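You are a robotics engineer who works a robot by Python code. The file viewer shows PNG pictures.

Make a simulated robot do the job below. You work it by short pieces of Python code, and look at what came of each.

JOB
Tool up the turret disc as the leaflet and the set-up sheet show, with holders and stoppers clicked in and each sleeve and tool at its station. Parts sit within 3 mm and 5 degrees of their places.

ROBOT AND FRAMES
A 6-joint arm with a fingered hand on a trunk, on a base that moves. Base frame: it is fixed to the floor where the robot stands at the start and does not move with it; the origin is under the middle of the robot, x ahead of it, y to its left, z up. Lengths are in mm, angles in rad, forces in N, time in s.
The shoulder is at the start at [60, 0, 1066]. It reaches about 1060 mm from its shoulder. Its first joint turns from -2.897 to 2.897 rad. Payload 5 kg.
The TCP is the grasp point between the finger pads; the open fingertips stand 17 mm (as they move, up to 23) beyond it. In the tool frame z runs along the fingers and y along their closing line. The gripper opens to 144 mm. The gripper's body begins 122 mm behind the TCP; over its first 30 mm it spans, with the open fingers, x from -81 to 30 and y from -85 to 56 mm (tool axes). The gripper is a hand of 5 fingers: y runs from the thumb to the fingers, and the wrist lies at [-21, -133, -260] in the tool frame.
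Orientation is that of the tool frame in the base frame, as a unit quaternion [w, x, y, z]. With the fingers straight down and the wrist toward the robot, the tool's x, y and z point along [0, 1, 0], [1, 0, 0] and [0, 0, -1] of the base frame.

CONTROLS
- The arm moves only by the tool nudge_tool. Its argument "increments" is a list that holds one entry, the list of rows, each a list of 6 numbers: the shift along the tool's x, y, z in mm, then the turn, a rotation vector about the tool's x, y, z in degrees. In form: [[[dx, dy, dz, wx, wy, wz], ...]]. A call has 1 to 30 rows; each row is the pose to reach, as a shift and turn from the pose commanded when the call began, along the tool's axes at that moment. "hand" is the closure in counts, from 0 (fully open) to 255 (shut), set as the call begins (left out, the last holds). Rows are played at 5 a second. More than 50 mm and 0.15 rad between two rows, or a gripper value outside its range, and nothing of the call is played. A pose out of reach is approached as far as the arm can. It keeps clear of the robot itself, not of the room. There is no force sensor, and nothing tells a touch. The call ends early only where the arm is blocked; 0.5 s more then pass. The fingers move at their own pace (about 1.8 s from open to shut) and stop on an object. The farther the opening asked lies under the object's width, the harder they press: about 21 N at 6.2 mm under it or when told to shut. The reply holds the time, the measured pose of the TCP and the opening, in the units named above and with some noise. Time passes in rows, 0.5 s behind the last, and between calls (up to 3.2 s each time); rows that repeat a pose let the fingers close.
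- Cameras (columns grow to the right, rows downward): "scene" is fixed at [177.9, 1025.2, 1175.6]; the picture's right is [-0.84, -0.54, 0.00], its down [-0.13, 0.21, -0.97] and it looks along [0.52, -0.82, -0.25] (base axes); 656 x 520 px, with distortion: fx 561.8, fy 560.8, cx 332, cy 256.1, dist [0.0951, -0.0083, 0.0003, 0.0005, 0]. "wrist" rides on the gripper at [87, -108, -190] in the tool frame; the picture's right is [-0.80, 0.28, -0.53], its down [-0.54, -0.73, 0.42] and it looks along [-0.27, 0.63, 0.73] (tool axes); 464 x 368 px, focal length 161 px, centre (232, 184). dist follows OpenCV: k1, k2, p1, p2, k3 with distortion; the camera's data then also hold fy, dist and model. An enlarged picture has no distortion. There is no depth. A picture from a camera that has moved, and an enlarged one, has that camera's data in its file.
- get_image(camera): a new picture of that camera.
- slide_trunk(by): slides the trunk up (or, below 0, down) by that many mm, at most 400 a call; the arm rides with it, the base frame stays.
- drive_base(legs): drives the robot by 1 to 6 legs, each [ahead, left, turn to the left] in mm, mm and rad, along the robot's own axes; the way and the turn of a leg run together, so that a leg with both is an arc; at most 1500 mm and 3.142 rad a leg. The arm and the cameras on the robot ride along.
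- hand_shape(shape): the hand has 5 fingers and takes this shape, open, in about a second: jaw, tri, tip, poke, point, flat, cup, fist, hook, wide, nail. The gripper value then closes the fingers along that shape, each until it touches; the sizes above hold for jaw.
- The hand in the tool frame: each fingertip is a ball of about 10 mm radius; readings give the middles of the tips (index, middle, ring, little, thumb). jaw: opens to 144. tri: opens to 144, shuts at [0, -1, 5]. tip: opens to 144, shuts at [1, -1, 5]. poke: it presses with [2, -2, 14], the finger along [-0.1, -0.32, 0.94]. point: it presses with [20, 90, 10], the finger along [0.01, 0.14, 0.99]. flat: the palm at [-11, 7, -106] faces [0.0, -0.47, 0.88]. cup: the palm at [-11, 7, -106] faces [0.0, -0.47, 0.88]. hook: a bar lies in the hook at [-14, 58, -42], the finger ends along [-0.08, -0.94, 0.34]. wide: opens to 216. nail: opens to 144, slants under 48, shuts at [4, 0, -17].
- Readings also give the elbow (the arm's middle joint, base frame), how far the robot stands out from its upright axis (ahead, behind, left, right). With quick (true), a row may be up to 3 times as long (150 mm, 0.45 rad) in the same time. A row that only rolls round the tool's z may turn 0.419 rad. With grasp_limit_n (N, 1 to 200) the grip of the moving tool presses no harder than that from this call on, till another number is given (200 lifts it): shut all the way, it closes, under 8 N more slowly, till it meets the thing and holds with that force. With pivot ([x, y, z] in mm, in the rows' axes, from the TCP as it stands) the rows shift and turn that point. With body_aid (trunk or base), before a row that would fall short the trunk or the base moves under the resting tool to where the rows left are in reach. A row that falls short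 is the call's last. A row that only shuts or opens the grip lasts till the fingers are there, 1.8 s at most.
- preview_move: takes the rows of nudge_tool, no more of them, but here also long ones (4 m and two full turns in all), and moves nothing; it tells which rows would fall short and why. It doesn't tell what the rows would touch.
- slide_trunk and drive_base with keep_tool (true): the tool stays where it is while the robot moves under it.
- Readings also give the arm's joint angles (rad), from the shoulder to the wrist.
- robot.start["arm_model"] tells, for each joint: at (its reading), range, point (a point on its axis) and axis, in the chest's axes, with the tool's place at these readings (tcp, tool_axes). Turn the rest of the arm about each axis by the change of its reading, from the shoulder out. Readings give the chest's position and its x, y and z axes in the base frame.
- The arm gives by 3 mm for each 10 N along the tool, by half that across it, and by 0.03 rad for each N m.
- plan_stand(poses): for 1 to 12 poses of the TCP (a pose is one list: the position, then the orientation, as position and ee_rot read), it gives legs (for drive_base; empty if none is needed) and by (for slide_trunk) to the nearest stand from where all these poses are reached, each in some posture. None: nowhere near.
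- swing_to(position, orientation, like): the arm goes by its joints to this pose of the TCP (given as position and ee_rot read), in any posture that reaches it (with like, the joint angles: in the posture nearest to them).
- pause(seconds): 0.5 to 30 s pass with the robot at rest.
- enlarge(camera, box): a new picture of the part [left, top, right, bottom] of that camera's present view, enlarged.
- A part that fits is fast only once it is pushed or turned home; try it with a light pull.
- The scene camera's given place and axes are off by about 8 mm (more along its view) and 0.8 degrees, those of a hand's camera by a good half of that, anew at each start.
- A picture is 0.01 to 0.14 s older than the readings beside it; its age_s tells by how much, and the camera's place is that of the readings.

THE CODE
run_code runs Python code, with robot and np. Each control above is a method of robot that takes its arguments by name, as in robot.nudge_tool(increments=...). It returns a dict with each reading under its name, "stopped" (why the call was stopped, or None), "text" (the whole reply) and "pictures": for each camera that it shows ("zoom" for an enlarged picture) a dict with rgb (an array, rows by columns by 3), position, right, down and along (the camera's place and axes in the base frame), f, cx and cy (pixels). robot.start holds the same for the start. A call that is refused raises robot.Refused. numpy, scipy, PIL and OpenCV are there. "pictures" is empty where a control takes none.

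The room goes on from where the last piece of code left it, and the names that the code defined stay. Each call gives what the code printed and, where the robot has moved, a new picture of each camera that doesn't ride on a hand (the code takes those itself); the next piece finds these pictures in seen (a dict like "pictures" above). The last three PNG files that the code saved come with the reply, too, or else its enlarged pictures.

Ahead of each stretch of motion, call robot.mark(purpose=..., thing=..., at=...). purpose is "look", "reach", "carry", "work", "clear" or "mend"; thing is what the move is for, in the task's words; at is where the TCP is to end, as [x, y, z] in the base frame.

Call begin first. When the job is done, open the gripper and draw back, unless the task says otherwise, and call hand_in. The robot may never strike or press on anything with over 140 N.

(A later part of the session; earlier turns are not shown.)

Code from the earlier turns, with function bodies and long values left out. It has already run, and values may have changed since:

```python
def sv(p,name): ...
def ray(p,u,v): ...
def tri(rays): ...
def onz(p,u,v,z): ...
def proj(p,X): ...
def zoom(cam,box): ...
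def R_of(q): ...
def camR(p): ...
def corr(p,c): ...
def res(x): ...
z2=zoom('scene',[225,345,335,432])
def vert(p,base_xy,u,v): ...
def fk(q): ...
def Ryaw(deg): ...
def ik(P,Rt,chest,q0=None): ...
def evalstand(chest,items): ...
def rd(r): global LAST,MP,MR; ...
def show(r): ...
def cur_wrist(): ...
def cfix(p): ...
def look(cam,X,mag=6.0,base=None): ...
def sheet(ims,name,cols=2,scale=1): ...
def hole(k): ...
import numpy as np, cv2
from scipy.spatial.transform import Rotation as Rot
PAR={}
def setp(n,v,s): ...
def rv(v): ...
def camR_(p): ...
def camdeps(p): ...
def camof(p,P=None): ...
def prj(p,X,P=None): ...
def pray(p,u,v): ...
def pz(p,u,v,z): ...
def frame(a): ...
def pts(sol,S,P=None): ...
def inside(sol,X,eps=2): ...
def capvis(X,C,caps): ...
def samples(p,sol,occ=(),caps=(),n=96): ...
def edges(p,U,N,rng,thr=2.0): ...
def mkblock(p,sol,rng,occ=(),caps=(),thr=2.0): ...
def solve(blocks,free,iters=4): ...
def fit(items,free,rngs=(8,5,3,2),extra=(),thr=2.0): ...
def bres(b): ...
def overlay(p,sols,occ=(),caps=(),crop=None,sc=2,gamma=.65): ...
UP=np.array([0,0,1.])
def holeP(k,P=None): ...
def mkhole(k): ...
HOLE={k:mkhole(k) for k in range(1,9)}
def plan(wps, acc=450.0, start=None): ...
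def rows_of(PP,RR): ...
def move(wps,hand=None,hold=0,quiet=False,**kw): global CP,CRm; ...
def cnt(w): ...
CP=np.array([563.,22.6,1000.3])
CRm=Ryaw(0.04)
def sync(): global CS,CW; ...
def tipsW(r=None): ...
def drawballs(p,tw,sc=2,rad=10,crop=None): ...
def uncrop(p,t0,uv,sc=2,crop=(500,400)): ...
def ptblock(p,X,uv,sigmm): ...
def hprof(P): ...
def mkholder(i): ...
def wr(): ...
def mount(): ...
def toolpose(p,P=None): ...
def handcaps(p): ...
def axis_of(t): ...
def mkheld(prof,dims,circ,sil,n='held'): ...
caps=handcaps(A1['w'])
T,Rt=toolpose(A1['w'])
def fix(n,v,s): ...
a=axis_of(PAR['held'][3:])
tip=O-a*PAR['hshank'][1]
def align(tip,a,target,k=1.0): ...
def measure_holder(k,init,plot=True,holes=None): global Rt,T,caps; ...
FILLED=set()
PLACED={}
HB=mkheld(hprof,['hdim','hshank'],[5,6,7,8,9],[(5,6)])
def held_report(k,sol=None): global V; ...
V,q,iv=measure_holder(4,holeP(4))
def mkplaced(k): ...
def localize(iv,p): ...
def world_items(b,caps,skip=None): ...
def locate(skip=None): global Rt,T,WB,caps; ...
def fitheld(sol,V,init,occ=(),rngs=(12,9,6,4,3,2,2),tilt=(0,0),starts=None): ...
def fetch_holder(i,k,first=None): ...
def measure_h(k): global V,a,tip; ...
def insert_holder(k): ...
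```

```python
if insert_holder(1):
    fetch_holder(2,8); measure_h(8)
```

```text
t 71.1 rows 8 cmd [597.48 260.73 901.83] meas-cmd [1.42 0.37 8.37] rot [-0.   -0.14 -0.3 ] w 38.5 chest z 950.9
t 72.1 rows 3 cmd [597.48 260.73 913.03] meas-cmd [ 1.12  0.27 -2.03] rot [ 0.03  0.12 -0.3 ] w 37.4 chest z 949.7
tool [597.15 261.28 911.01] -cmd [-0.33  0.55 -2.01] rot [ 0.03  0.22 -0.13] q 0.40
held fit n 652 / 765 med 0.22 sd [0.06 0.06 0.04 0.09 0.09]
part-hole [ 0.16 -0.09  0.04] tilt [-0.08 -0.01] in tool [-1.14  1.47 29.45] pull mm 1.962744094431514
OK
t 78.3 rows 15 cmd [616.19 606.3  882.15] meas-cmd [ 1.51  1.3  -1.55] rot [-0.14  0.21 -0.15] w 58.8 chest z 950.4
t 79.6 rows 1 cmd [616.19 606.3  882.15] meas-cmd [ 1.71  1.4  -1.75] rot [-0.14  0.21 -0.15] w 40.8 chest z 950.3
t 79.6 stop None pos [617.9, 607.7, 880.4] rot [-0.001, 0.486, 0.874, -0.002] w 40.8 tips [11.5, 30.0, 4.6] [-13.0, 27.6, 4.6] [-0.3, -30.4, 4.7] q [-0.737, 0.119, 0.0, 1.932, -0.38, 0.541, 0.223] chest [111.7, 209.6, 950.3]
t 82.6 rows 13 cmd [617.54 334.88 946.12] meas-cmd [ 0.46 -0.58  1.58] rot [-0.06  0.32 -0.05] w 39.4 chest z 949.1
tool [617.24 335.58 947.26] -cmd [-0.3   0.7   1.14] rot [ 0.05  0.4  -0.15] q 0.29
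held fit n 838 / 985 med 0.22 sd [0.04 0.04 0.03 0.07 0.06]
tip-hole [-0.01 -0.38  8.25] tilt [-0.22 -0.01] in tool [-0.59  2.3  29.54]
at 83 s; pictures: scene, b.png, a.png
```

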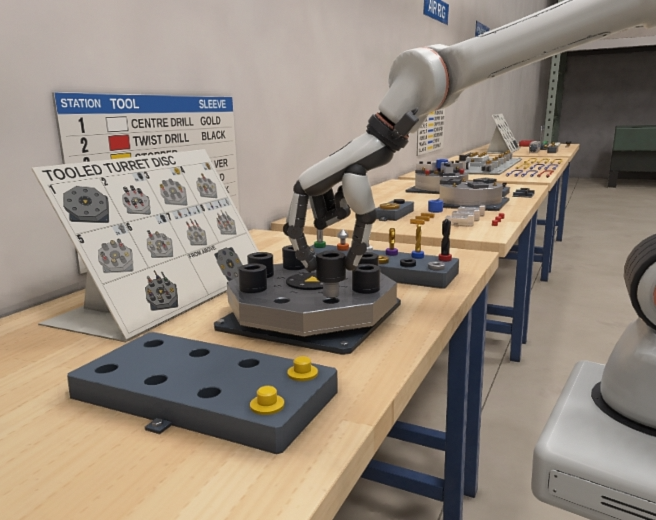

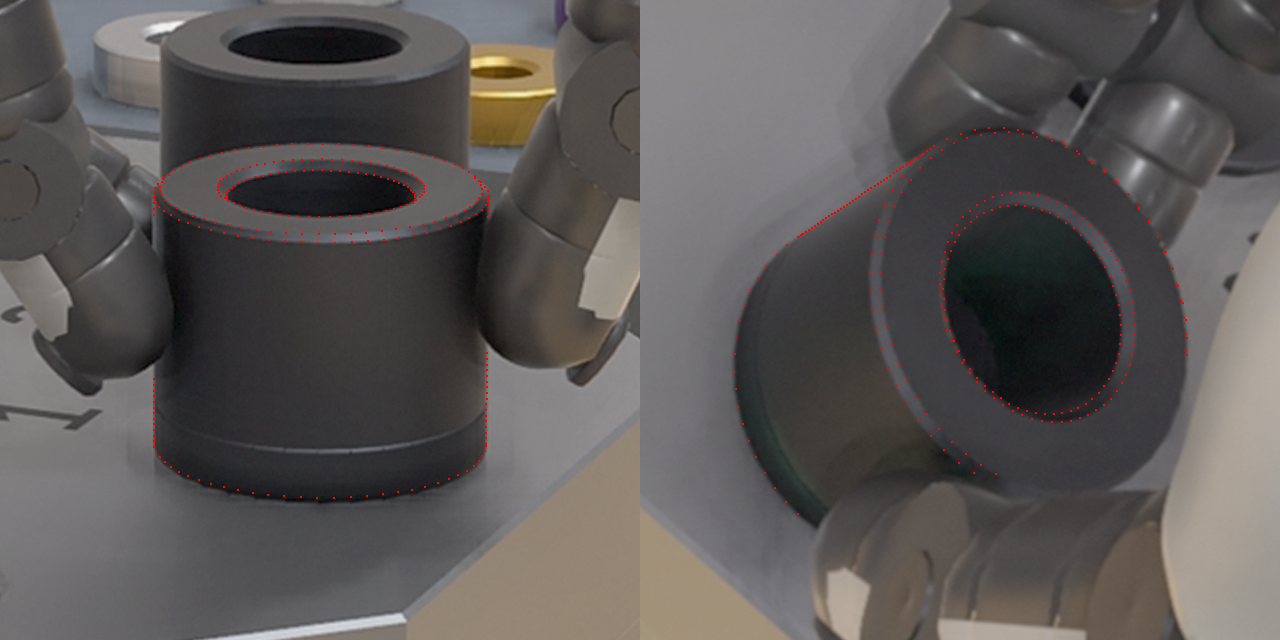

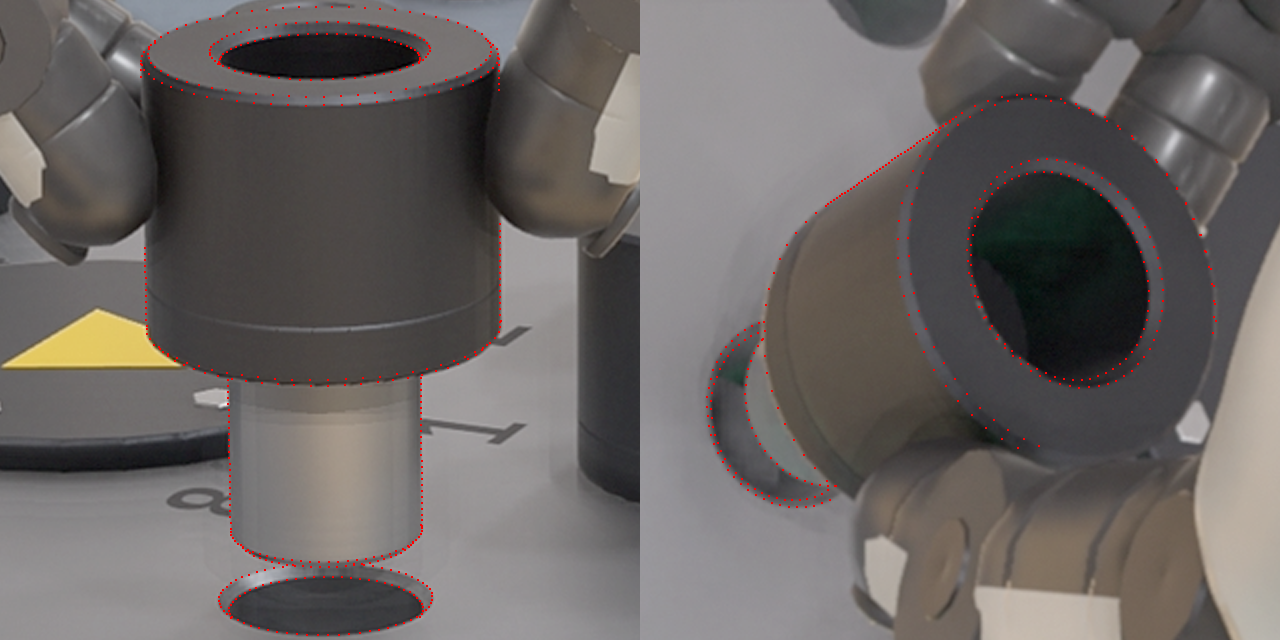

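```python
insert_holder(8)
setp('pdim',[19,3.8,11,19,1.6],[1.5,1.5,1.5,3,1]) # flange R,h, knob r, top h, chamfer
setp('pshank',[12.4,15,1.0],[1,8,.6])
def pprof(P):
    R,h,r,H,c=P['pdim']; rs,Ls,cs=P['pshank']
    return [(0,-Ls),(rs-cs,-Ls),(rs,-Ls+cs),(rs,0),(R,0),(R,h),(r,h),(r,H-c),(r-c,H),(0,H)]
z2['cam']='scene'
for i,u in enumerate([(250,268),(461,92)]): setp('p%d'%i,pz(z2,*u,851.55+19)[:2],10)
def mkstop(i):
    n='p%d'%i
    return dict(deps=[n,'trayz','pdim'],fn=lambda P:(np.r_[P[n],P['trayz']],UP,pprof(P)),circ=[4,5,6,7,8],sil=[(4,5),(6,7)])
STOP={i:mkstop(i) for i in (0,1)}
PV=[(look('scene',np.r_[PAR['p%d'%i],860]),STOP[i]) for i in (0,1)]+[(look('wrist',np.r_[PAR['p%d'%i],860],base=WB),STOP[i]) for i in (0,1)]
B,sd=fit(PV,['p0','p1'],rngs=(10,6)); B,sd=fit(PV,['p0','p1','pdim'],rngs=(5,4,3,2,2))
for n in sd: print(n,PAR[n],sd[n])
sheet([overlay(p,[s],crop=(560,480)) for p,s in PV if p],'a.png')
```

```text
t 84.5 rows 8 cmd [617.56 335.04 900.93] meas-cmd [0.44 0.36 9.57] rot [-0.04 -0.56 -0.05] w 40.6 chest z 950.2
t 85.2 rows 3 cmd [617.56 335.04 912.13] meas-cmd [ 2.44  0.56 -1.53] rot [-0.13 -0.08 -0.05] w 40.3 chest z 949.8
tool [617.29 336.05 910.77] -cmd [-0.27  1.01 -1.36] rot [-0.12 -0.13 -0.11] q 0.27
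held fit n 662 / 770 med 0.22 sd [0.06 0.06 0.04 0.09 0.09]
part-hole [-0.1   0.14  0.1 ] tilt [-0.02 -0.02] in tool [-0.53  1.89 29.16] pull mm 2.503584659692592
OK
p0 [538.48 598.16] [0.02 0.02]
p1 [548.84 514.84] [0.02 0.02]
pdim [19.    3.97 11.01 19.98  2.01] [0.02 0.03 0.02 0.02 0.02]
at 85 s; pictures: scene, b.png, a.png
```

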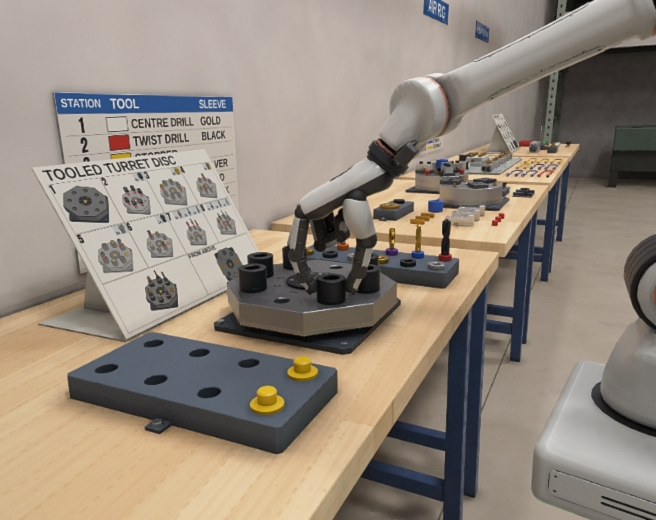

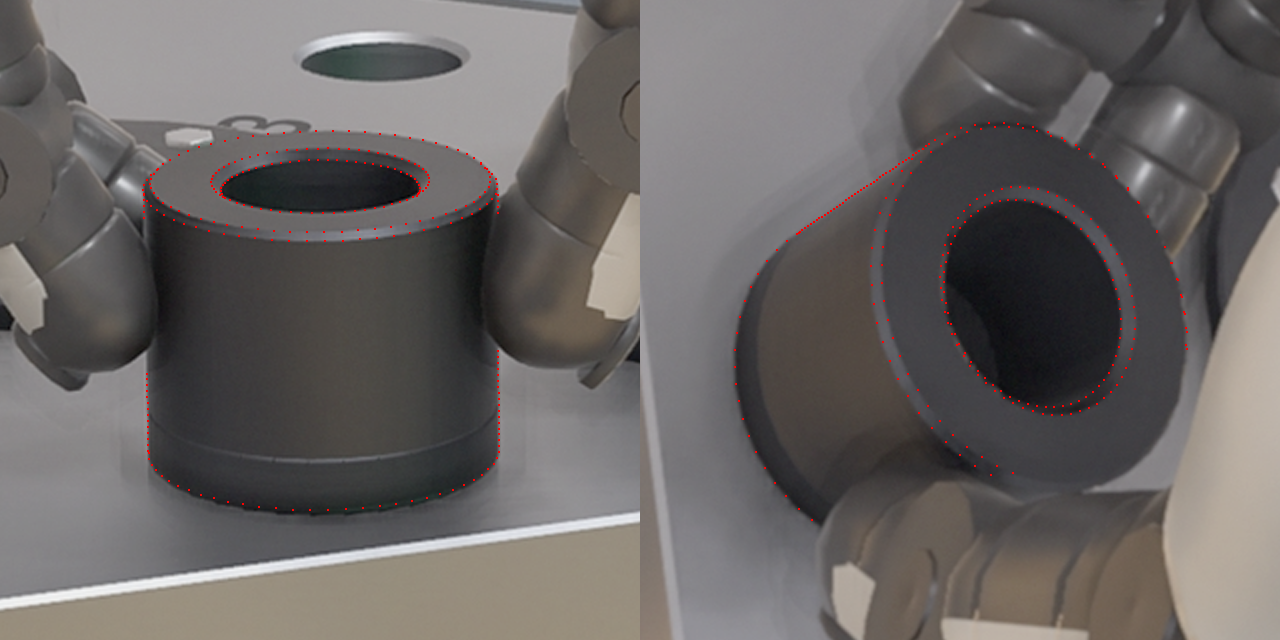

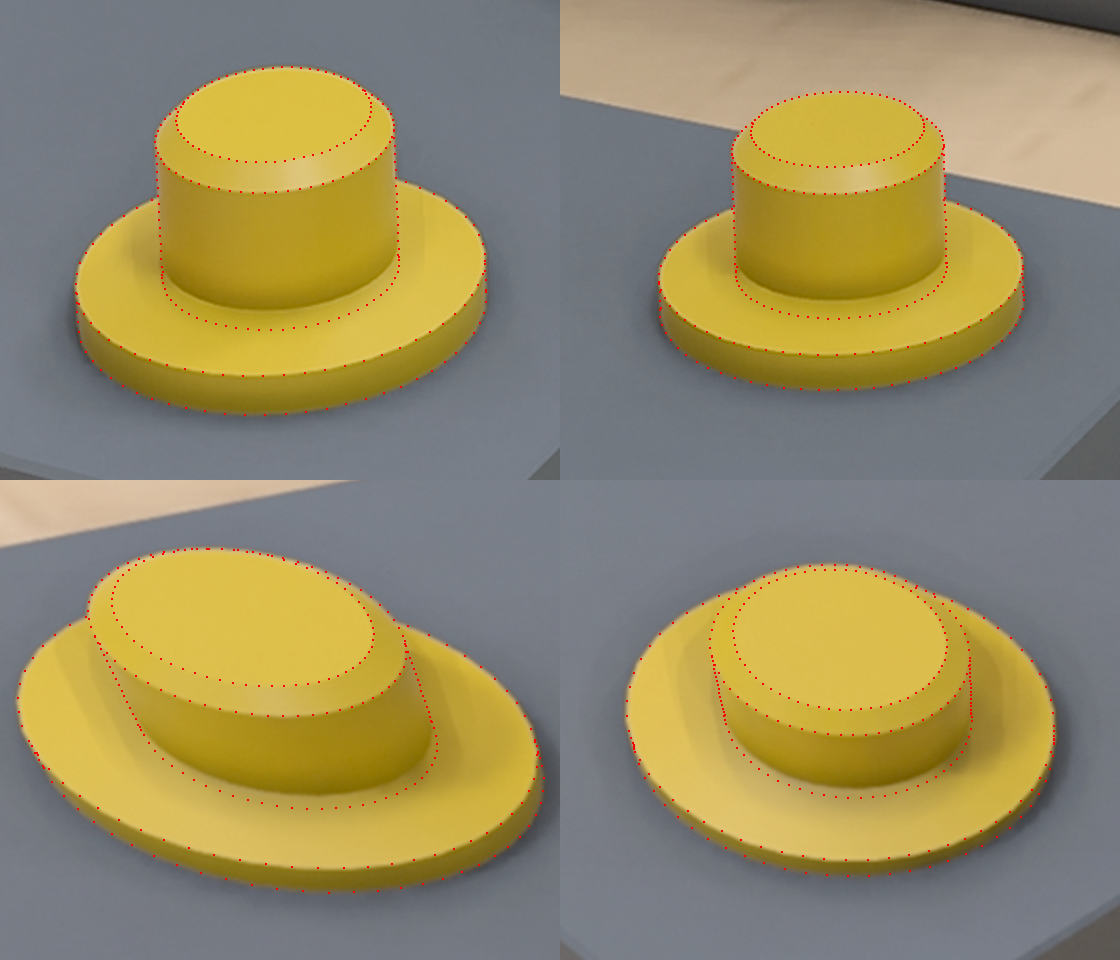

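```python
BIAS=np.array([-0.3,0.8,-0.7])
fix('pdim',[19,4,11,20,2],.01)
def mkstop(i):
    n='p%d'%i
    return dict(deps=[n,'trayz','pdim'],fn=lambda P:(np.r_[P[n],P['trayz']],UP,pprof(P)),circ=[4,5,7,8],sil=[(4,5),(6,7)])
STOP={i:mkstop(i) for i in (0,1)}
def mktb(i):
    n='h%d'%i
    return dict(deps=[n],fn=lambda P:(np.r_[P[n],851.55],UP,[(13.3,-28),(13.3,-1.2),(14.5,0),(30,0),(30,-28)]),circ=[1,2],sil=[])
TBH={i:mktb(i) for i in range(6)}
GRIPP=np.array([-0.6,2.6,20.3])
def locate_with(f):
    global T,Rt,caps,WB
    WB=wr(); caps=handcaps(WB); iv=f(WB,caps); q=localize(iv,WB)
    T,Rt=toolpose(WB); caps=handcaps(WB)
    print('tool',T,'-cmd',T-CP,'rot',np.degrees(Rot.from_matrix(Rt@CRm.T).as_rotvec()),'q %.2f'%q); return iv
def reach_stopper(i,openw,yaw=58):
    global V
    h=PAR['p%d'%i]; Rp=Ryaw(yaw); Pg=np.r_[h,851.55]-Rp@GRIPP-BIAS
    robot.mark(purpose='clear',thing='part just clicked in',at=[float(x) for x in np.r_[CP[:2],945]])
    move([],hand=cnt(openw),quiet=True)
    robot.mark(purpose='reach',thing='stopper',at=[float(x) for x in Pg])
    return Pg,Rp
Pg,Rp=reach_stopper(1,58)
move([(np.r_[CP[:2],958],None,150,22),(np.r_[Pg[:2],925],Rp,230,30),(Pg+[0,0,22],None,120)],quiet=True)
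r=move([(Pg,None,60)],hand=cnt(36)); show(r)
def at_stopper(i,left):
    global V
    locate_with(lambda b,caps:[(look('wrist',np.r_[PAR['p%d'%j],860],base=b),STOP[j],(),caps) for j in left]+[(look('wrist',np.r_[PAR['h%d'%j],851],base=b),TBH[j],(),caps) for j in (1,2,4,5)])
    O=np.r_[PAR['p%d'%i],851.55]; print('stopper in tool',Rt.T@(O-T))
    V=[look('scene',O+[0,0,15]),look('wrist',O+[0,0,15],base=WB)]
    sheet([overlay(v,[STOP[i]],(),caps,crop=(760,640)) for v in V],'a.png'); return O
O=at_stopper(1,(0,1))
```

```text
t 90.3 rows 3 cmd [547.25 512.15 872.55] meas-cmd [ 1.25 -0.15  0.65] rot [-0.13  0.39 -0.16] w 35.8 chest z 950.1
t 90.3 stop None pos [548.5, 512.0, 873.2] rot [-0.003, 0.277, 0.961, -0.002] w 35.8 tips [12.0, 26.7, 5.5] [-12.1, 26.4, 5.2] [-0.6, -26.5, 3.7] q [-0.506, -0.122, 0.0, 2.22, 0.435, 0.634, -1.101] chest [111.6, 207.7, 950.1]
tool [546.46 511.18 872.15] -cmd [-0.8  -0.97 -0.4 ] rot [-0.1   0.4  -0.16] q 0.28
stopper in tool [-0.17  4.47 20.58]
at 90 s; pictures: scene, a.png
```

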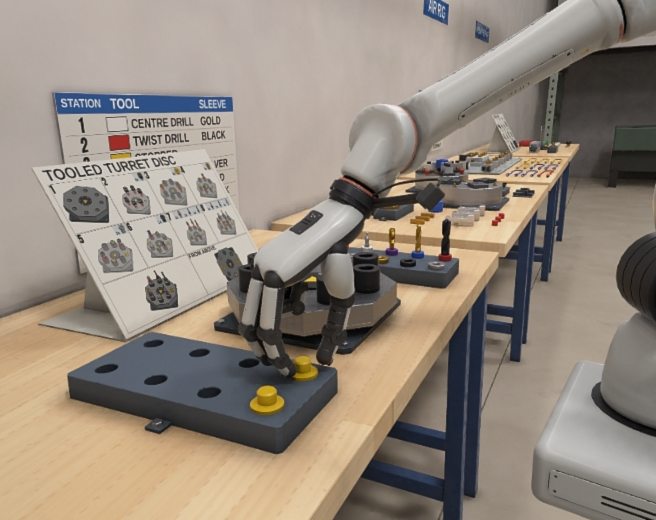

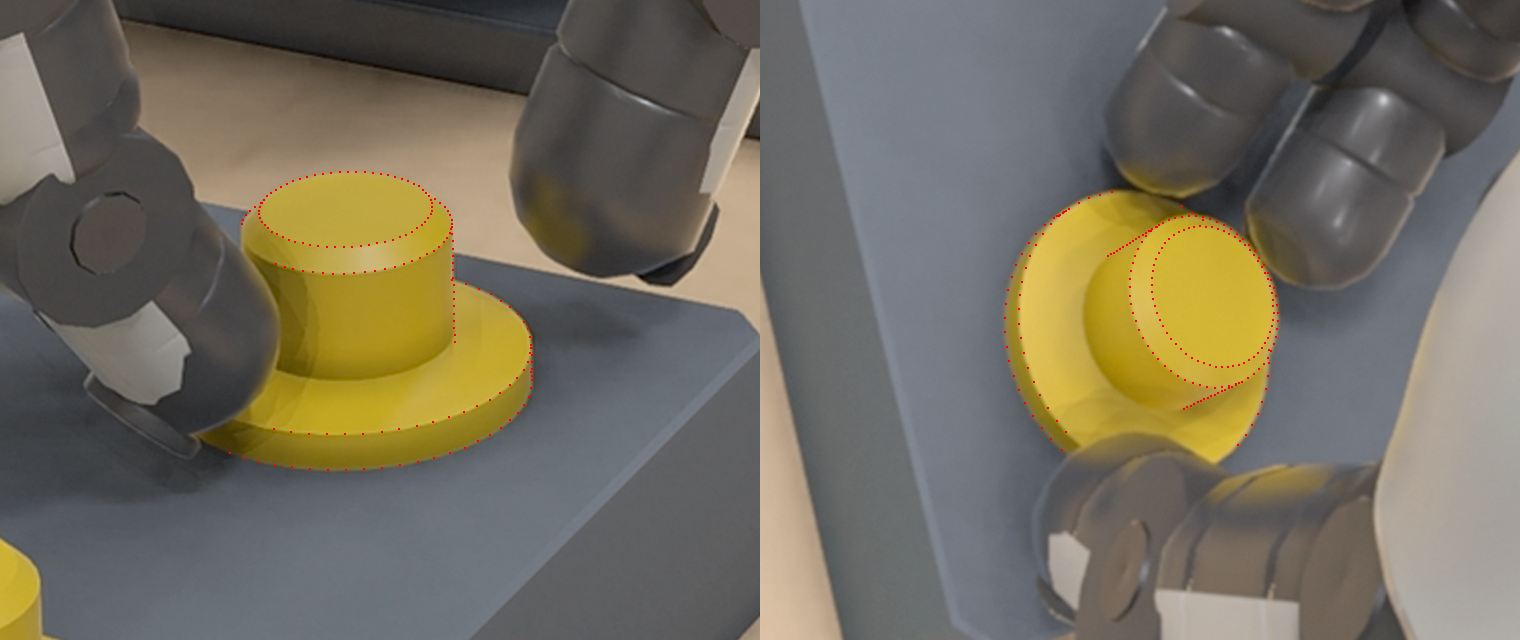

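```python
def close_at(O,grip,w,**kw):
    d=Rt.T@(O-T)-grip; r=move([(CP+Rt@d,None,15)],hand=cnt(w),hold=2,**kw); show(r); return r
GRIPP=np.array([-0.5,3.1,20.6])
r=close_at(O,GRIPP,9)
O=at_stopper(1,(0,))
```

```text
t 91.4 rows 3 cmd [547.7  513.48 872.57] meas-cmd [ 2.6  -1.18  1.53] rot [ 0.    0.   -0.27] w 22.0 chest z 950.1
t 91.4 stop None pos [550.3, 512.3, 874.1] rot [0.0, 0.278, 0.961, 0.0] w 22.0 tips [11.7, 19.6, 4.6] [-12.9, 22.0, 5.6] [0.4, -15.7, 2.2] q [-0.508, -0.12, 0.0, 2.218, 0.436, 0.628, -1.101] chest [111.7, 207.8, 950.1]
tool [547.75 513.22 871.77] -cmd [ 0.04 -0.27 -0.8 ] rot [-0.09  0.14 -0.23] q 0.22
stopper in tool [-0.08  2.01 20.21]
at 91 s; pictures: scene, a.png
```

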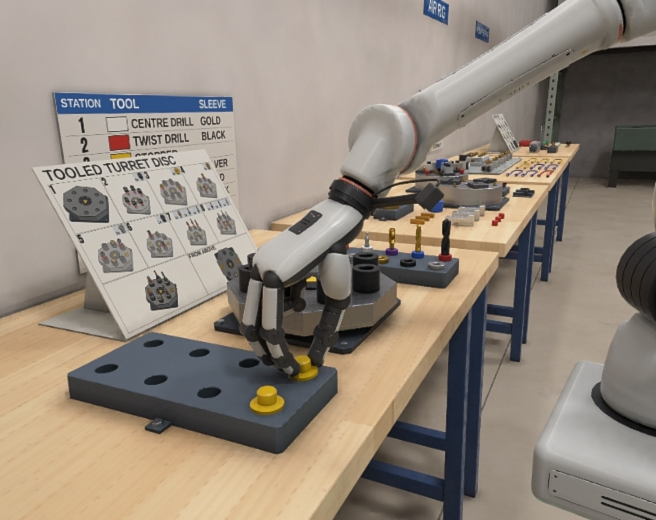

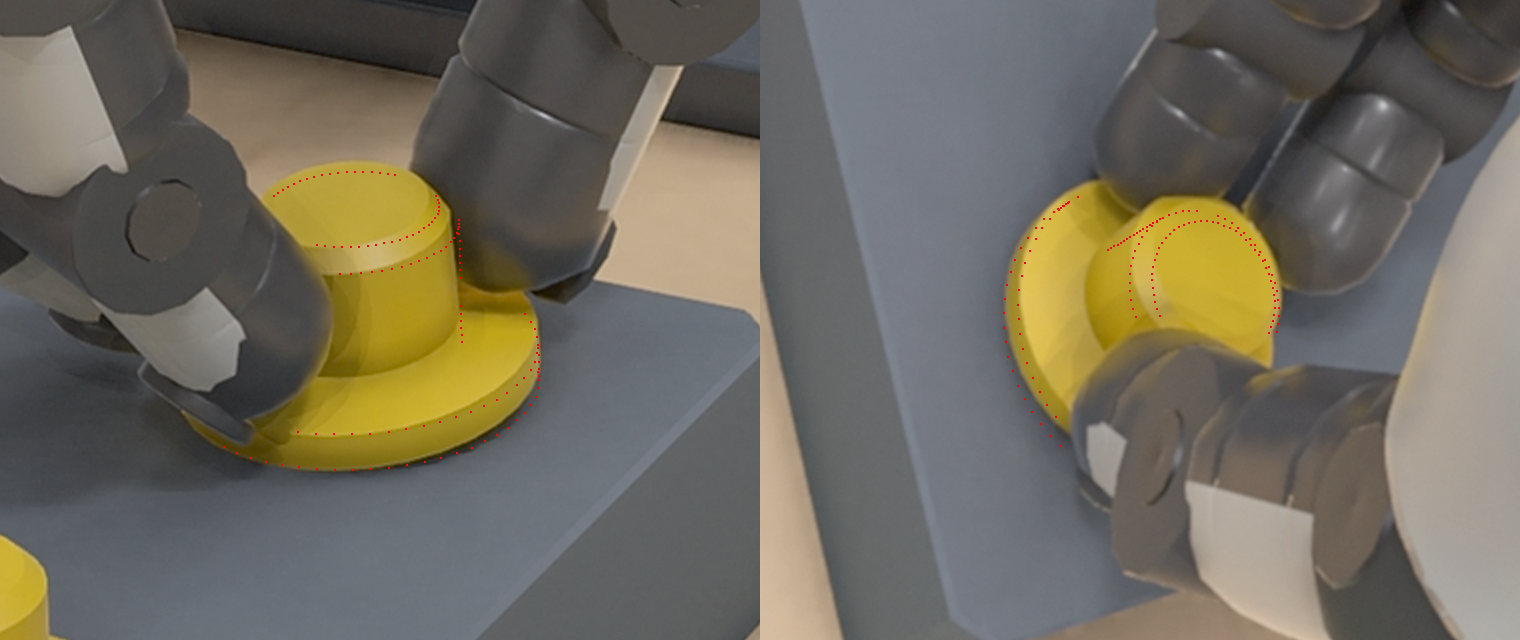

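```python
PB=mkheld(pprof,['pdim','pshank'],[4,5,7,8],[(4,5),(6,7)])
O2,a=fitheld(PB,V,O+[0,0,0.7],rngs=(10,8,6,4,3,2,2))
print(O2-O,PAR['held'][3:],'axis in tool',Rt.T@a,'O in tool',Rt.T@(O2-T))
sheet([overlay(v,[PB],(),caps,crop=(760,640)) for v in V],'a.png')
```

```text
held fit n 322 / 388 med 0.35 sd [0.07 0.08 0.06 0.28 0.24]
[-0.65  0.7   1.78] [-5.07  0.69] axis in tool [ 0.04  0.08 -1.  ] O in tool [ 0.84  2.25 18.43]
at 91 s; pictures: a.png
```

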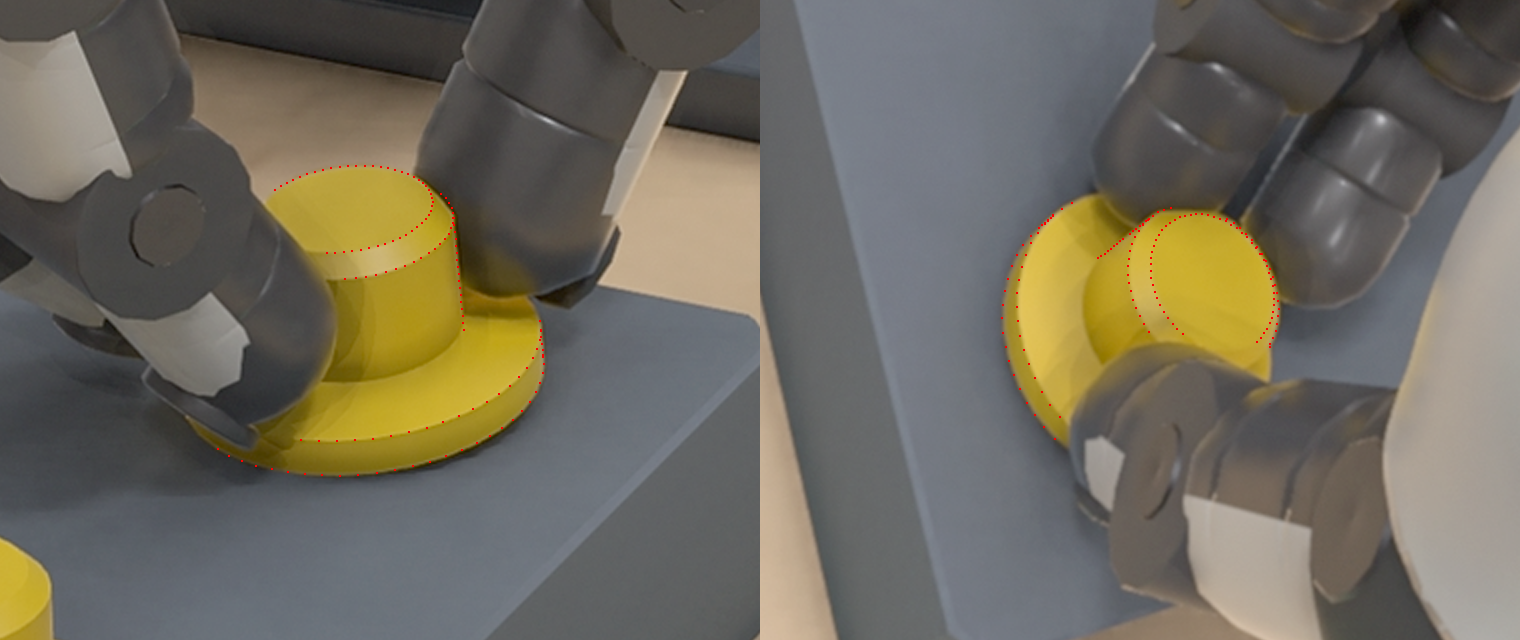

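```python
H3=holeP(3)
robot.mark(purpose='carry',thing='stopper to station 3',at=[float(H3[0]),float(H3[1]),901.])
r=move([(CP+[0,0,12],None,35),(CP+[0,0,32],None,70)]); show(r)
O=at_stopper(1,(0,))
V=[look('scene',T-[0,0,20]),look('wrist',T-[0,0,20],base=WB)]
sheet([cv2.resize(v['rgb'],None,fx=1.4,fy=1.4) for v in V],'a.png')
```

```text
t 92.6 rows 4 cmd [547.7  513.48 904.57] meas-cmd [ 0.4  -1.38  0.53] rot [-0.11  0.03 -0.27] w 16.1 chest z 950.1
t 92.6 stop None pos [548.1, 512.1, 905.1] rot [0.0, 0.278, 0.961, -0.001] w 16.1 tips [11.4, 19.1, 6.5] [-11.8, 15.7, 4.2] [-1.4, -14.9, 2.6] q [-0.511, -0.157, 0.0, 2.169, 0.34, 0.712, -1.035] chest [111.5, 207.6, 950.1]
tool [546.99 513.92 903.62] -cmd [-0.72  0.44 -0.94] rot [-0.1   0.18 -0.2 ] q 0.25
stopper in tool [-1.17  1.93 52.06]
at 93 s; pictures: scene, a.png
```

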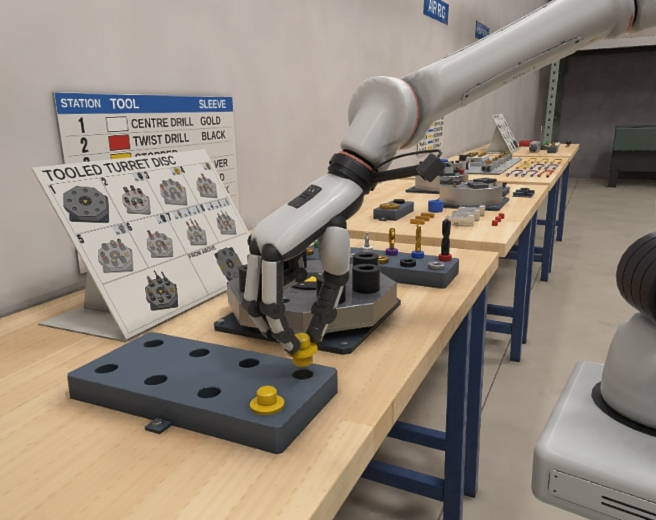

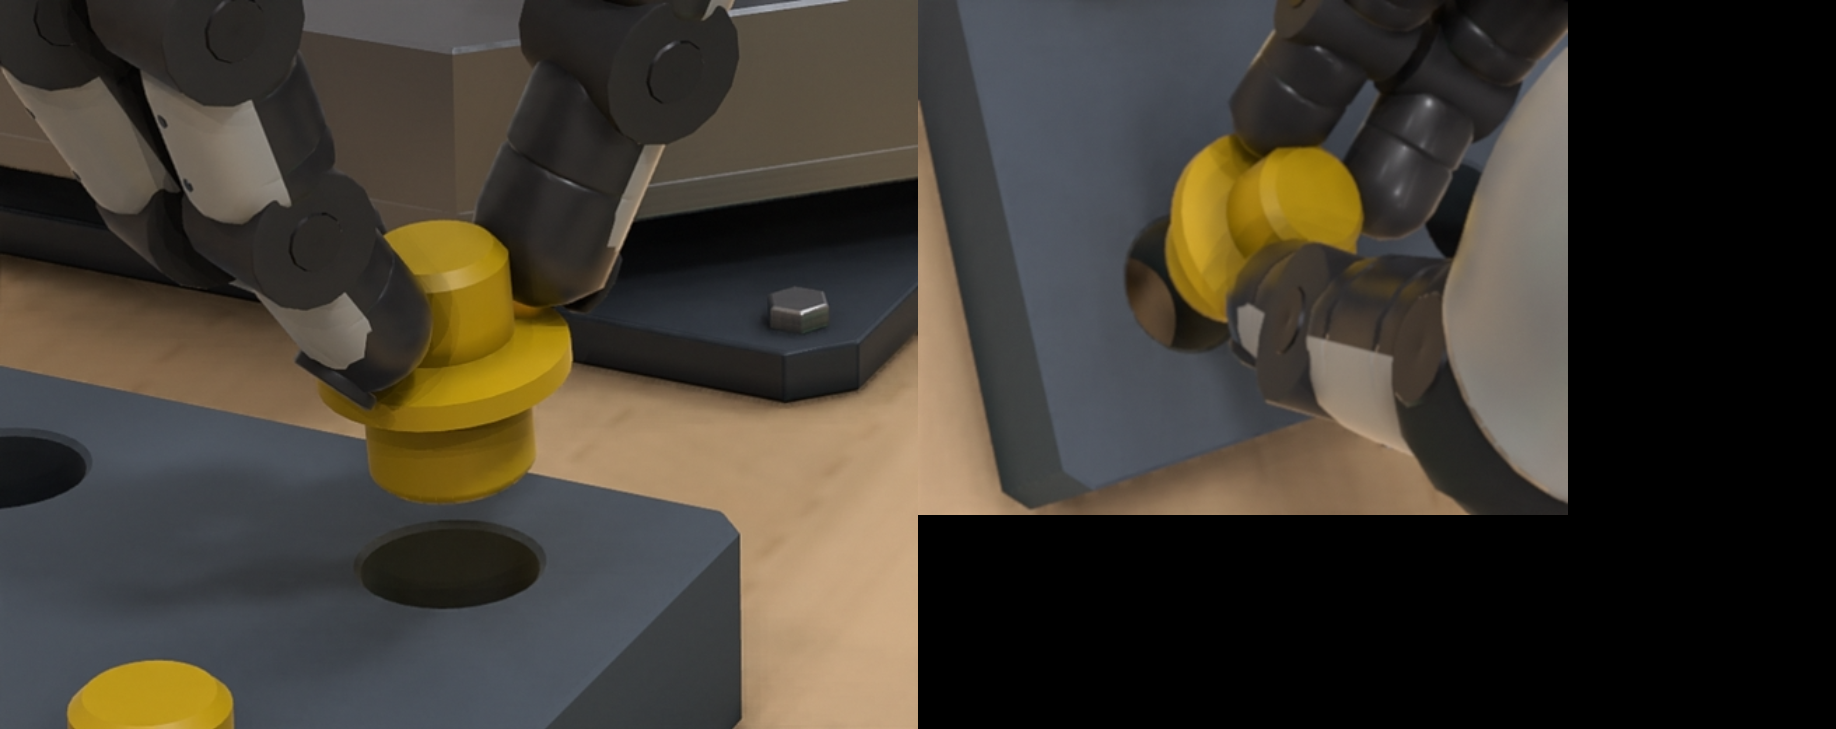

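```python
PH=mkheld(pprof,['pdim','pshank'],[1,2,4,5,7,8],[(2,3),(4,5),(6,7)])
O2,a=fitheld(PB,V,T+Rt@np.array([0,2,22]),rngs=(12,10,8,6,4,3,2,2),tilt=(-4,0))
PAR['pshank'][1]=16
B,sd=fit([(v,PH,(),caps) for v in V],['pshank'],rngs=(14,10,6,4)); B,sd=fit([(v,PH,(),caps) for v in V],['pshank','held'],rngs=(3,2,2))
O2=PAR['held'][:3];a=axis_of(PAR['held'][3:])
print(PAR['pshank'],PAR['held'][3:],'axis in tool',Rt.T@a,'O in tool',Rt.T@(O2-T))
for t in np.array(LAST['fingertips'])[[0,1,4]]:
    d=T+Rt@t-O2; print('h',d@a,'r',np.linalg.norm(d-(d@a)*a))
sheet([overlay(v,[PH],(),caps,crop=(760,640)) for v in V],'a.png')
```

```text
held fit n 348 / 390 med 0.23 sd [0.07 0.07 0.05 0.24 0.22]
[12.41 15.08  0.04] [-4.19  1.43] axis in tool [ 0.02  0.07 -1.  ] O in tool [ 0.79  2.76 19.63]
h 14.472825728797858 r 18.504294743070606
h 16.0671809158984 r 17.490891483727843
h 15.666361804258967 r 19.001562438405976
at 93 s; pictures: a.png
```

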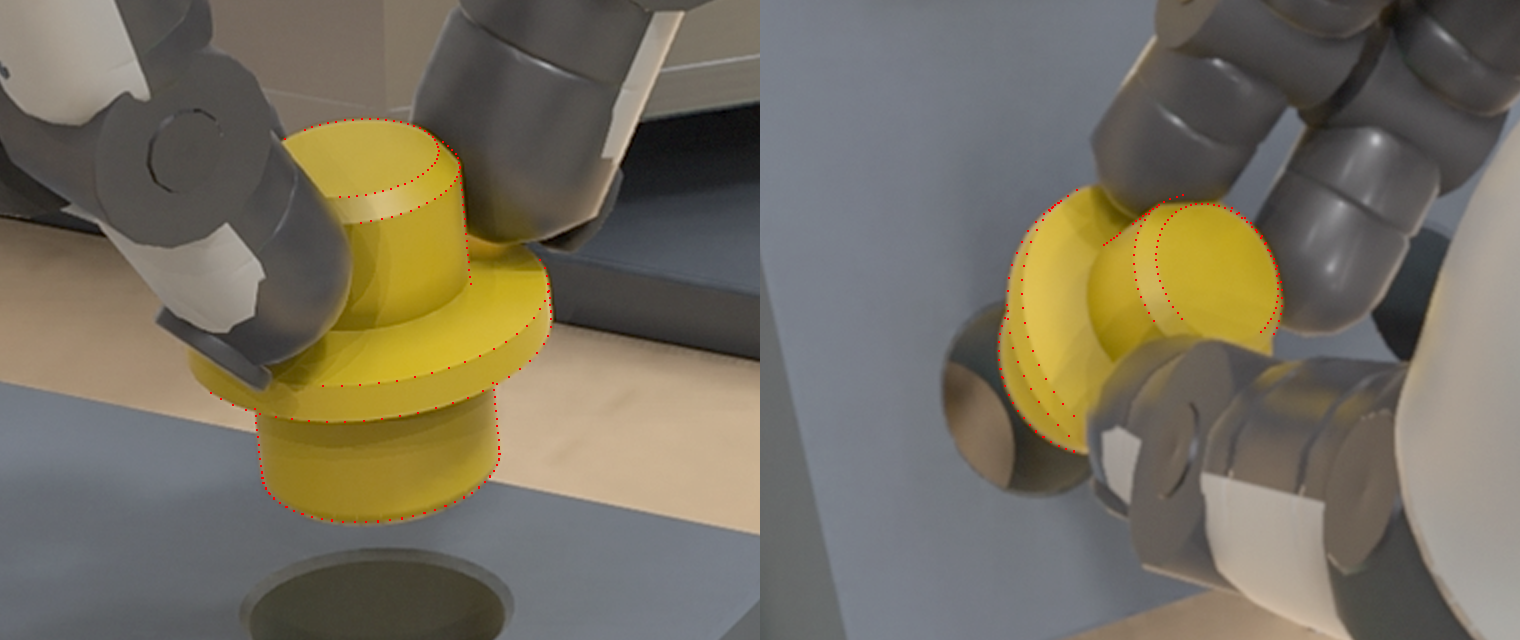

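```python
fix('pshank',[12.45,16,1.0],.01)
PH=mkheld(pprof,['pdim','pshank'],[1,2,4,5,7,8],[(2,3),(4,5),(6,7)])
def pose_for(Oin,ain,O,yaw):
    Ry=Ryaw(yaw); aw=Ry@ain; ax=np.cross(aw,UP); s=np.linalg.norm(ax); Rn=(rv(ax/s*np.arcsin(s)) if s>1e-9 else np.eye(3))@Ry
    return O-Rn@Oin-BIAS,Rn
Oin=Rt.T@(O2-T); ain=Rt.T@a
Ph,Rd=pose_for(Oin,ain,H3+[0,0,16+6],82)
move([(np.r_[CP[:2]+[15,-30],975],None,180,40),(np.r_[Ph[:2],975],Rd,230,30),(Ph,None,100)])
def measure_p(k):
    global tip,a,V,Oin,ain
    locate(skip=k); H=holeP(k)
    V=[look('scene',H+[0,0,25]),look('wrist',H+[0,0,25],base=WB)]
    aw=Rt@ain
    O,a=fitheld(PH,V,T+Rt@Oin,list(PLACED.values()),tilt=np.degrees([-aw[1],aw[0]])); tip=O-a*PAR['pshank'][1]
    Oin=Rt.T@(O-T); ain=Rt.T@a
    print('tip-hole',tip-H,'tilt',PAR['held'][3:],'in tool',Oin,ain)
    oc=list(PLACED.values())+[PH]
    sheet([overlay(v,[PH,HOLE[k]],oc,caps,crop=(640,640)) for v in V],'a.png')
measure_p(3)
```

```text
t 96.7 rows 15 cmd [713.4  166.96 923.58] meas-cmd [-1.1   0.74 -0.58] rot [-0.28  0.21  0.21] w 17.1 chest z 951.0
tool [711.56 166.12 923.34] -cmd [-1.84 -0.84 -0.23] rot [-0.26  0.26  0.16] q 0.29
held fit n 465 / 530 med 0.26 sd [0.05 0.06 0.04 0.2  0.17]
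tip-hole [-2.85 -1.62  5.61] tilt [-0.68  2.86] in tool [ 1.21  2.95 20.51] [-0.02  0.09 -1.  ]
at 97 s; pictures: scene, a.png
```

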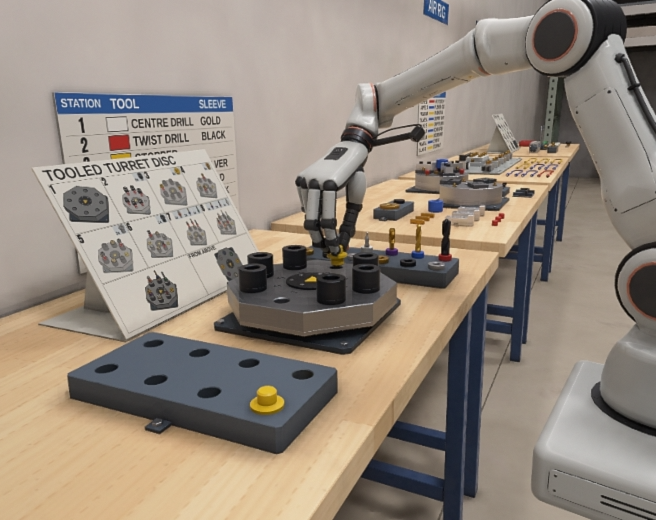

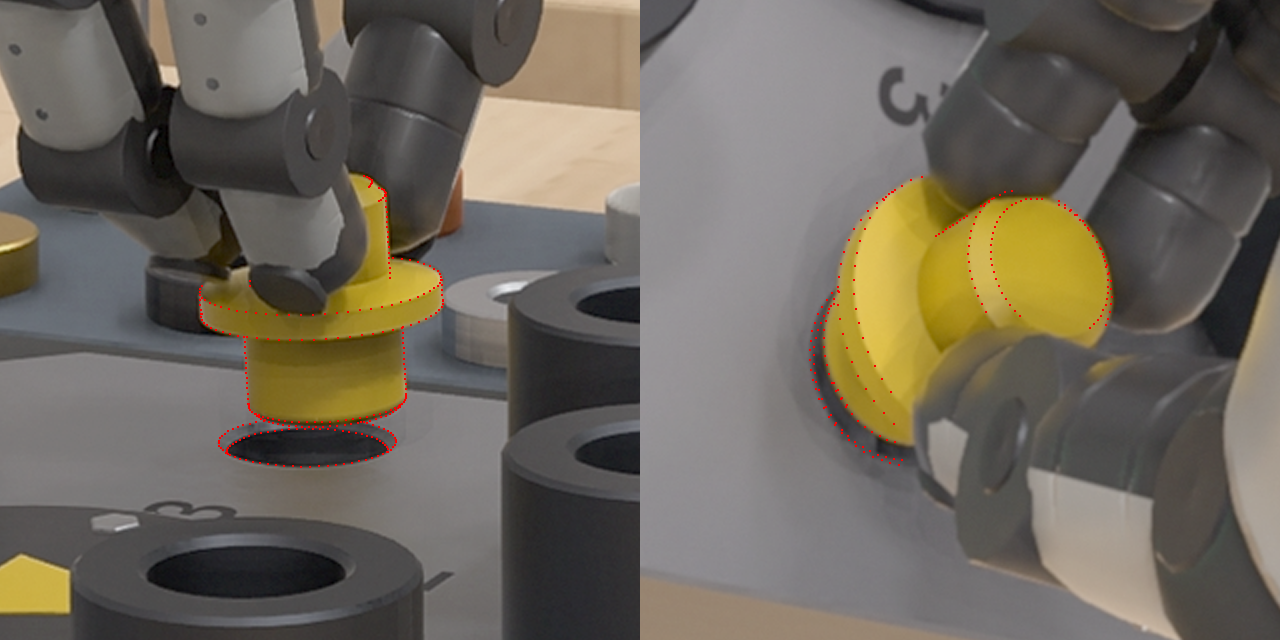

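```python
def insert_stopper(k):
    L=PAR['pshank'][1]; P1,R1=align(tip,a,holeP(k)+[0,0,3.5]); Pf=P1-[0,0,3.5+L]; zb=(T-CP)[2]
    move([(P1,R1,30,1),(P1-[0,0,7],None,15),(Pf+[0,0,2],None,30),(Pf-[0,0,9],None,25)])
    robot.mark(purpose='work',thing='light pull on clicked stopper at station %d'%k,at=[float(x) for x in Pf])
    move([(Pf+[0,0,1.6],None,30)])
    return check_stopper(k,zb)
def check_stopper(k,zb):
    locate(skip=k); H=holeP(k)
    V=[look('scene',H+[0,0,20]),look('wrist',H+[0,0,20],base=WB)]
    O,a_=fitheld(PB,V,H,list(PLACED.values()),rngs=(6,4,3,2,2),starts=[[0,0,0],[0,0,1.5]])
    print('part-hole',O-H,'tilt',PAR['held'][3:],'in tool',Rt.T@(O-T),'pull mm',zb-(T-CP)[2])
    sheet([overlay(v,[PB],list(PLACED.values()),caps,crop=(640,640)) for v in V],'b.png')
    ok=np.abs(O-H).max()<0.25 and zb-(T-CP)[2]>0.9
    print('OK' if ok else 'CHECK'); return ok
insert_stopper(3)
```

```text
t 99.2 rows 10 cmd [714.44 168.15 892.96] meas-cmd [-1.54 -0.05  8.44] rot [ 0.3  -0.24  0.19] w 18.6 chest z 949.6
t 100.0 rows 3 cmd [714.44 168.15 903.56] meas-cmd [-1.24  0.45 -1.56] rot [-0.01  0.24  0.21] w 18.2 chest z 948.3
tool [712.42 167.39 901.27] -cmd [-2.02 -0.76 -2.29] rot [0.08 0.15 0.24] q 0.30
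held fit n 278 / 332 med 0.33 sd [0.08 0.1  0.07 0.28 0.29]
part-hole [0.1  0.05 0.14] tilt [-0.08 -0.28] in tool [ 0.94  2.87 19.95] pull mm 2.0586405280391773
OK
at 100 s; pictures: scene, b.png
```

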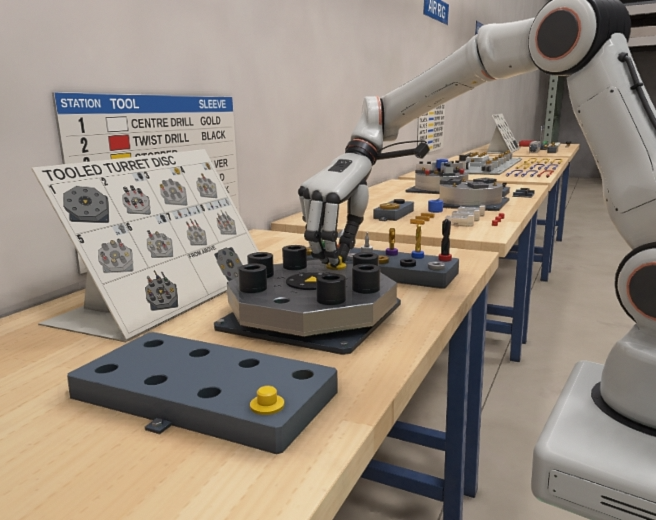

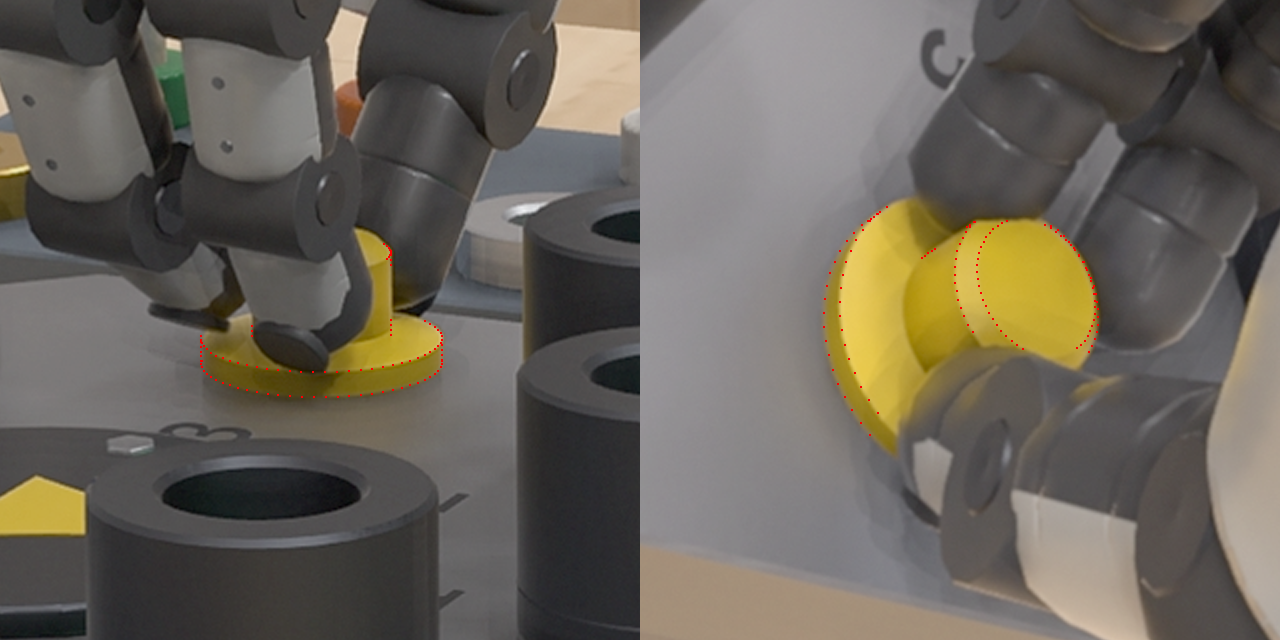

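```python
def mkplacedstop(k):
    n='s%d'%k
    return dict(deps=[n,'pdim'],fn=lambda P:(P[n][:3],UP,pprof(P)),circ=[4,5,7,8],sil=[(4,5),(6,7)])
FILLED.add(3); setp('s3',holeP(3),.2); PLACED[3]=mkplacedstop(3)
GRIPP=np.array([0.,2.9,21.0]); AP=np.array([0,0.07,-1.]); AP/=np.linalg.norm(AP)
BIAS=np.array([-0.7,0.0,-0.5])
Pg,Rp=pose_for(GRIPP,AP,np.r_[PAR['p0'],851.55],60)
robot.mark(purpose='clear',thing='stopper at station 3',at=[float(x) for x in np.r_[CP[:2],955]])
move([],hand=cnt(36),quiet=True)
robot.mark(purpose='reach',thing='second stopper',at=[float(x) for x in Pg])
r=move([(np.r_[CP[:2],962],None,150,25),(np.r_[Pg[:2]+[20,-60],952],Rp,230,40),(np.r_[Pg[:2],925],None,200,25),(Pg,None,80)]); show(r)
O=at_stopper(0,(0,))
```

```text
t 105.6 rows 18 cmd [537.   594.39 872.8 ] meas-cmd [ 0.3   1.81 -1.3 ] rot [-0.13  0.28 -0.04] w 36.6 chest z 950.1
t 105.6 stop None pos [537.3, 596.2, 871.5] rot [0.007, 0.259, 0.965, 0.032] w 36.6 tips [12.7, 27.2, 5.2] [-12.8, 28.1, 5.7] [-0.7, -28.4, 4.6] q [-0.675, -0.04, 0.0, 2.162, 0.515, 0.48, -1.004] chest [112.8, 209.7, 950.1]
tool [535.94 596.17 871.09] -cmd [-1.06  1.79 -1.7 ] rot [-0.13  0.19 -0.05] q 0.29
stopper in tool [-1.24  1.69 19.69]
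at 106 s; pictures: scene, a.png
```

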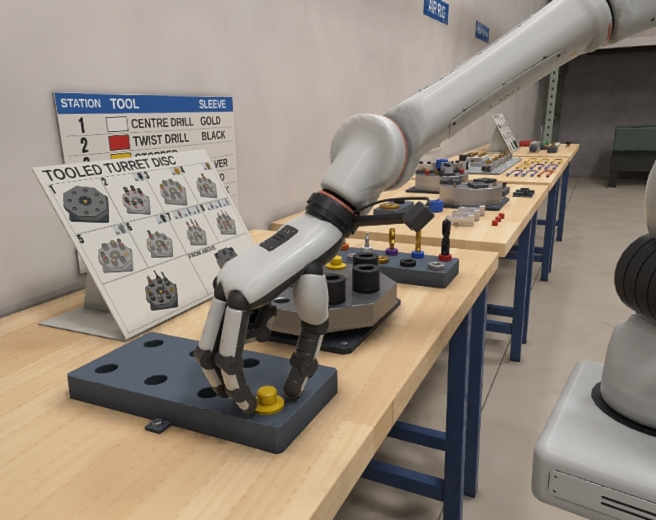

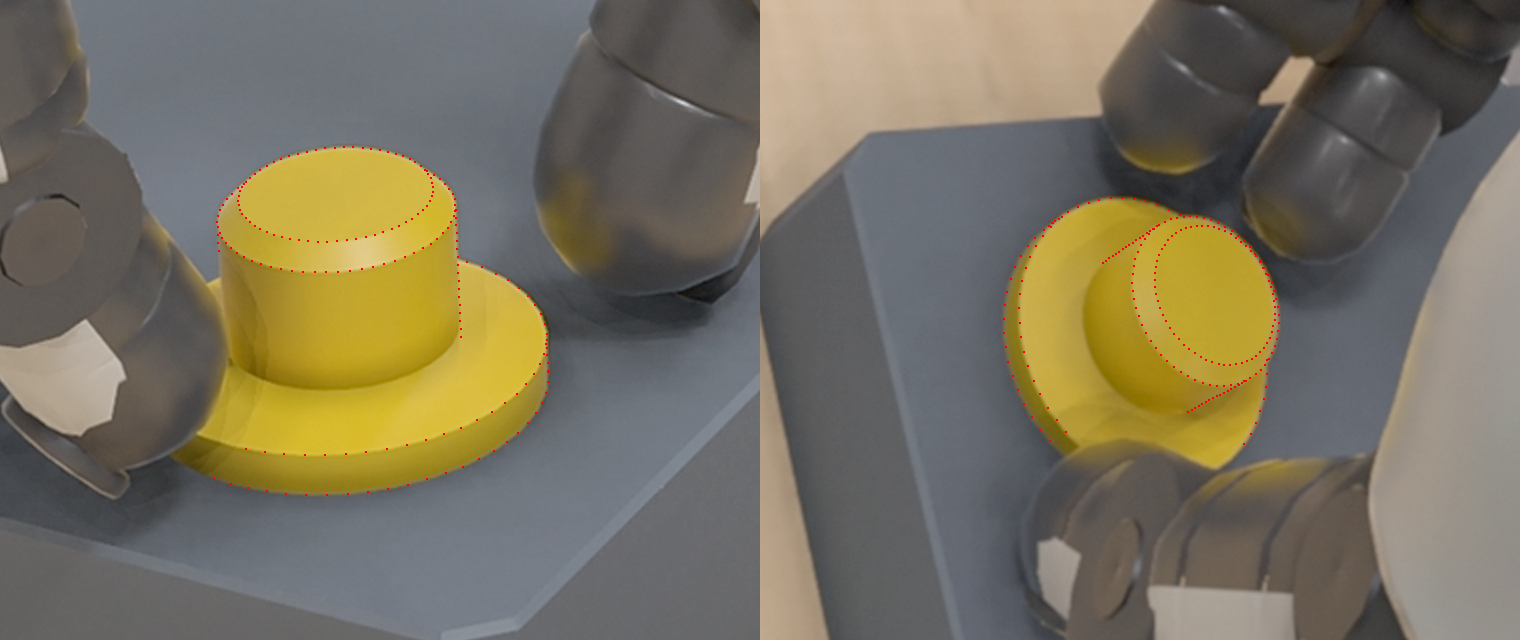

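```python
def close_at(O,grip,w,**kw):
    d=Rt.T@(O-T)-grip
    if np.abs(d).max()>0.6: move([(CP+Rt@d,None,20)],quiet=True)
    r=move([],hand=cnt(w),**kw); show(r); return r
r=close_at(O,GRIPP,9)
locate_with(lambda b,caps:[(look('wrist',np.r_[PAR['h%d'%j],851],base=b),TBH[j],(),caps) for j in (0,1,2,3,4,5)])
V=[look('scene',O+[0,0,15]),look('wrist',O+[0,0,15],base=WB)]
O2,a=fitheld(PB,V,O,rngs=(10,8,6,4,3,2,2))
Oin=Rt.T@(O2-T); ain=Rt.T@a; print(O2-O,PAR['held'][3:],Oin,ain)
sheet([overlay(v,[PB],(),caps,crop=(760,640)) for v in V],'a.png')
```

```text
t 108.1 rows 1 cmd [537.42 592.65 874.02] meas-cmd [ 1.08  0.75 -1.12] rot [-0.05  0.14 -0.04] w 15.0 chest z 950.0
t 108.1 stop None pos [538.5, 593.4, 872.9] rot [0.008, 0.259, 0.965, 0.033] w 15.0 tips [12.5, 17.3, 5.0] [-12.6, 14.0, 4.8] [-0.5, -15.5, 3.1] q [-0.667, -0.047, 0.0, 2.168, 0.522, 0.485, -1.018] chest [112.8, 209.8, 950.0]
tool [536.33 593.16 872.36] -cmd [-1.09  0.51 -1.66] rot [-0.03  0.07 -0.02] q 0.28
held fit n 307 / 348 med 0.15 sd [0.06 0.07 0.06 0.23 0.21]
[-0.48 -0.87  0.29] [ 0.3  -0.75] [ 0.61  2.99 20.77] [ 0.01  0.06 -1.  ]
at 108 s; pictures: scene, a.png
```

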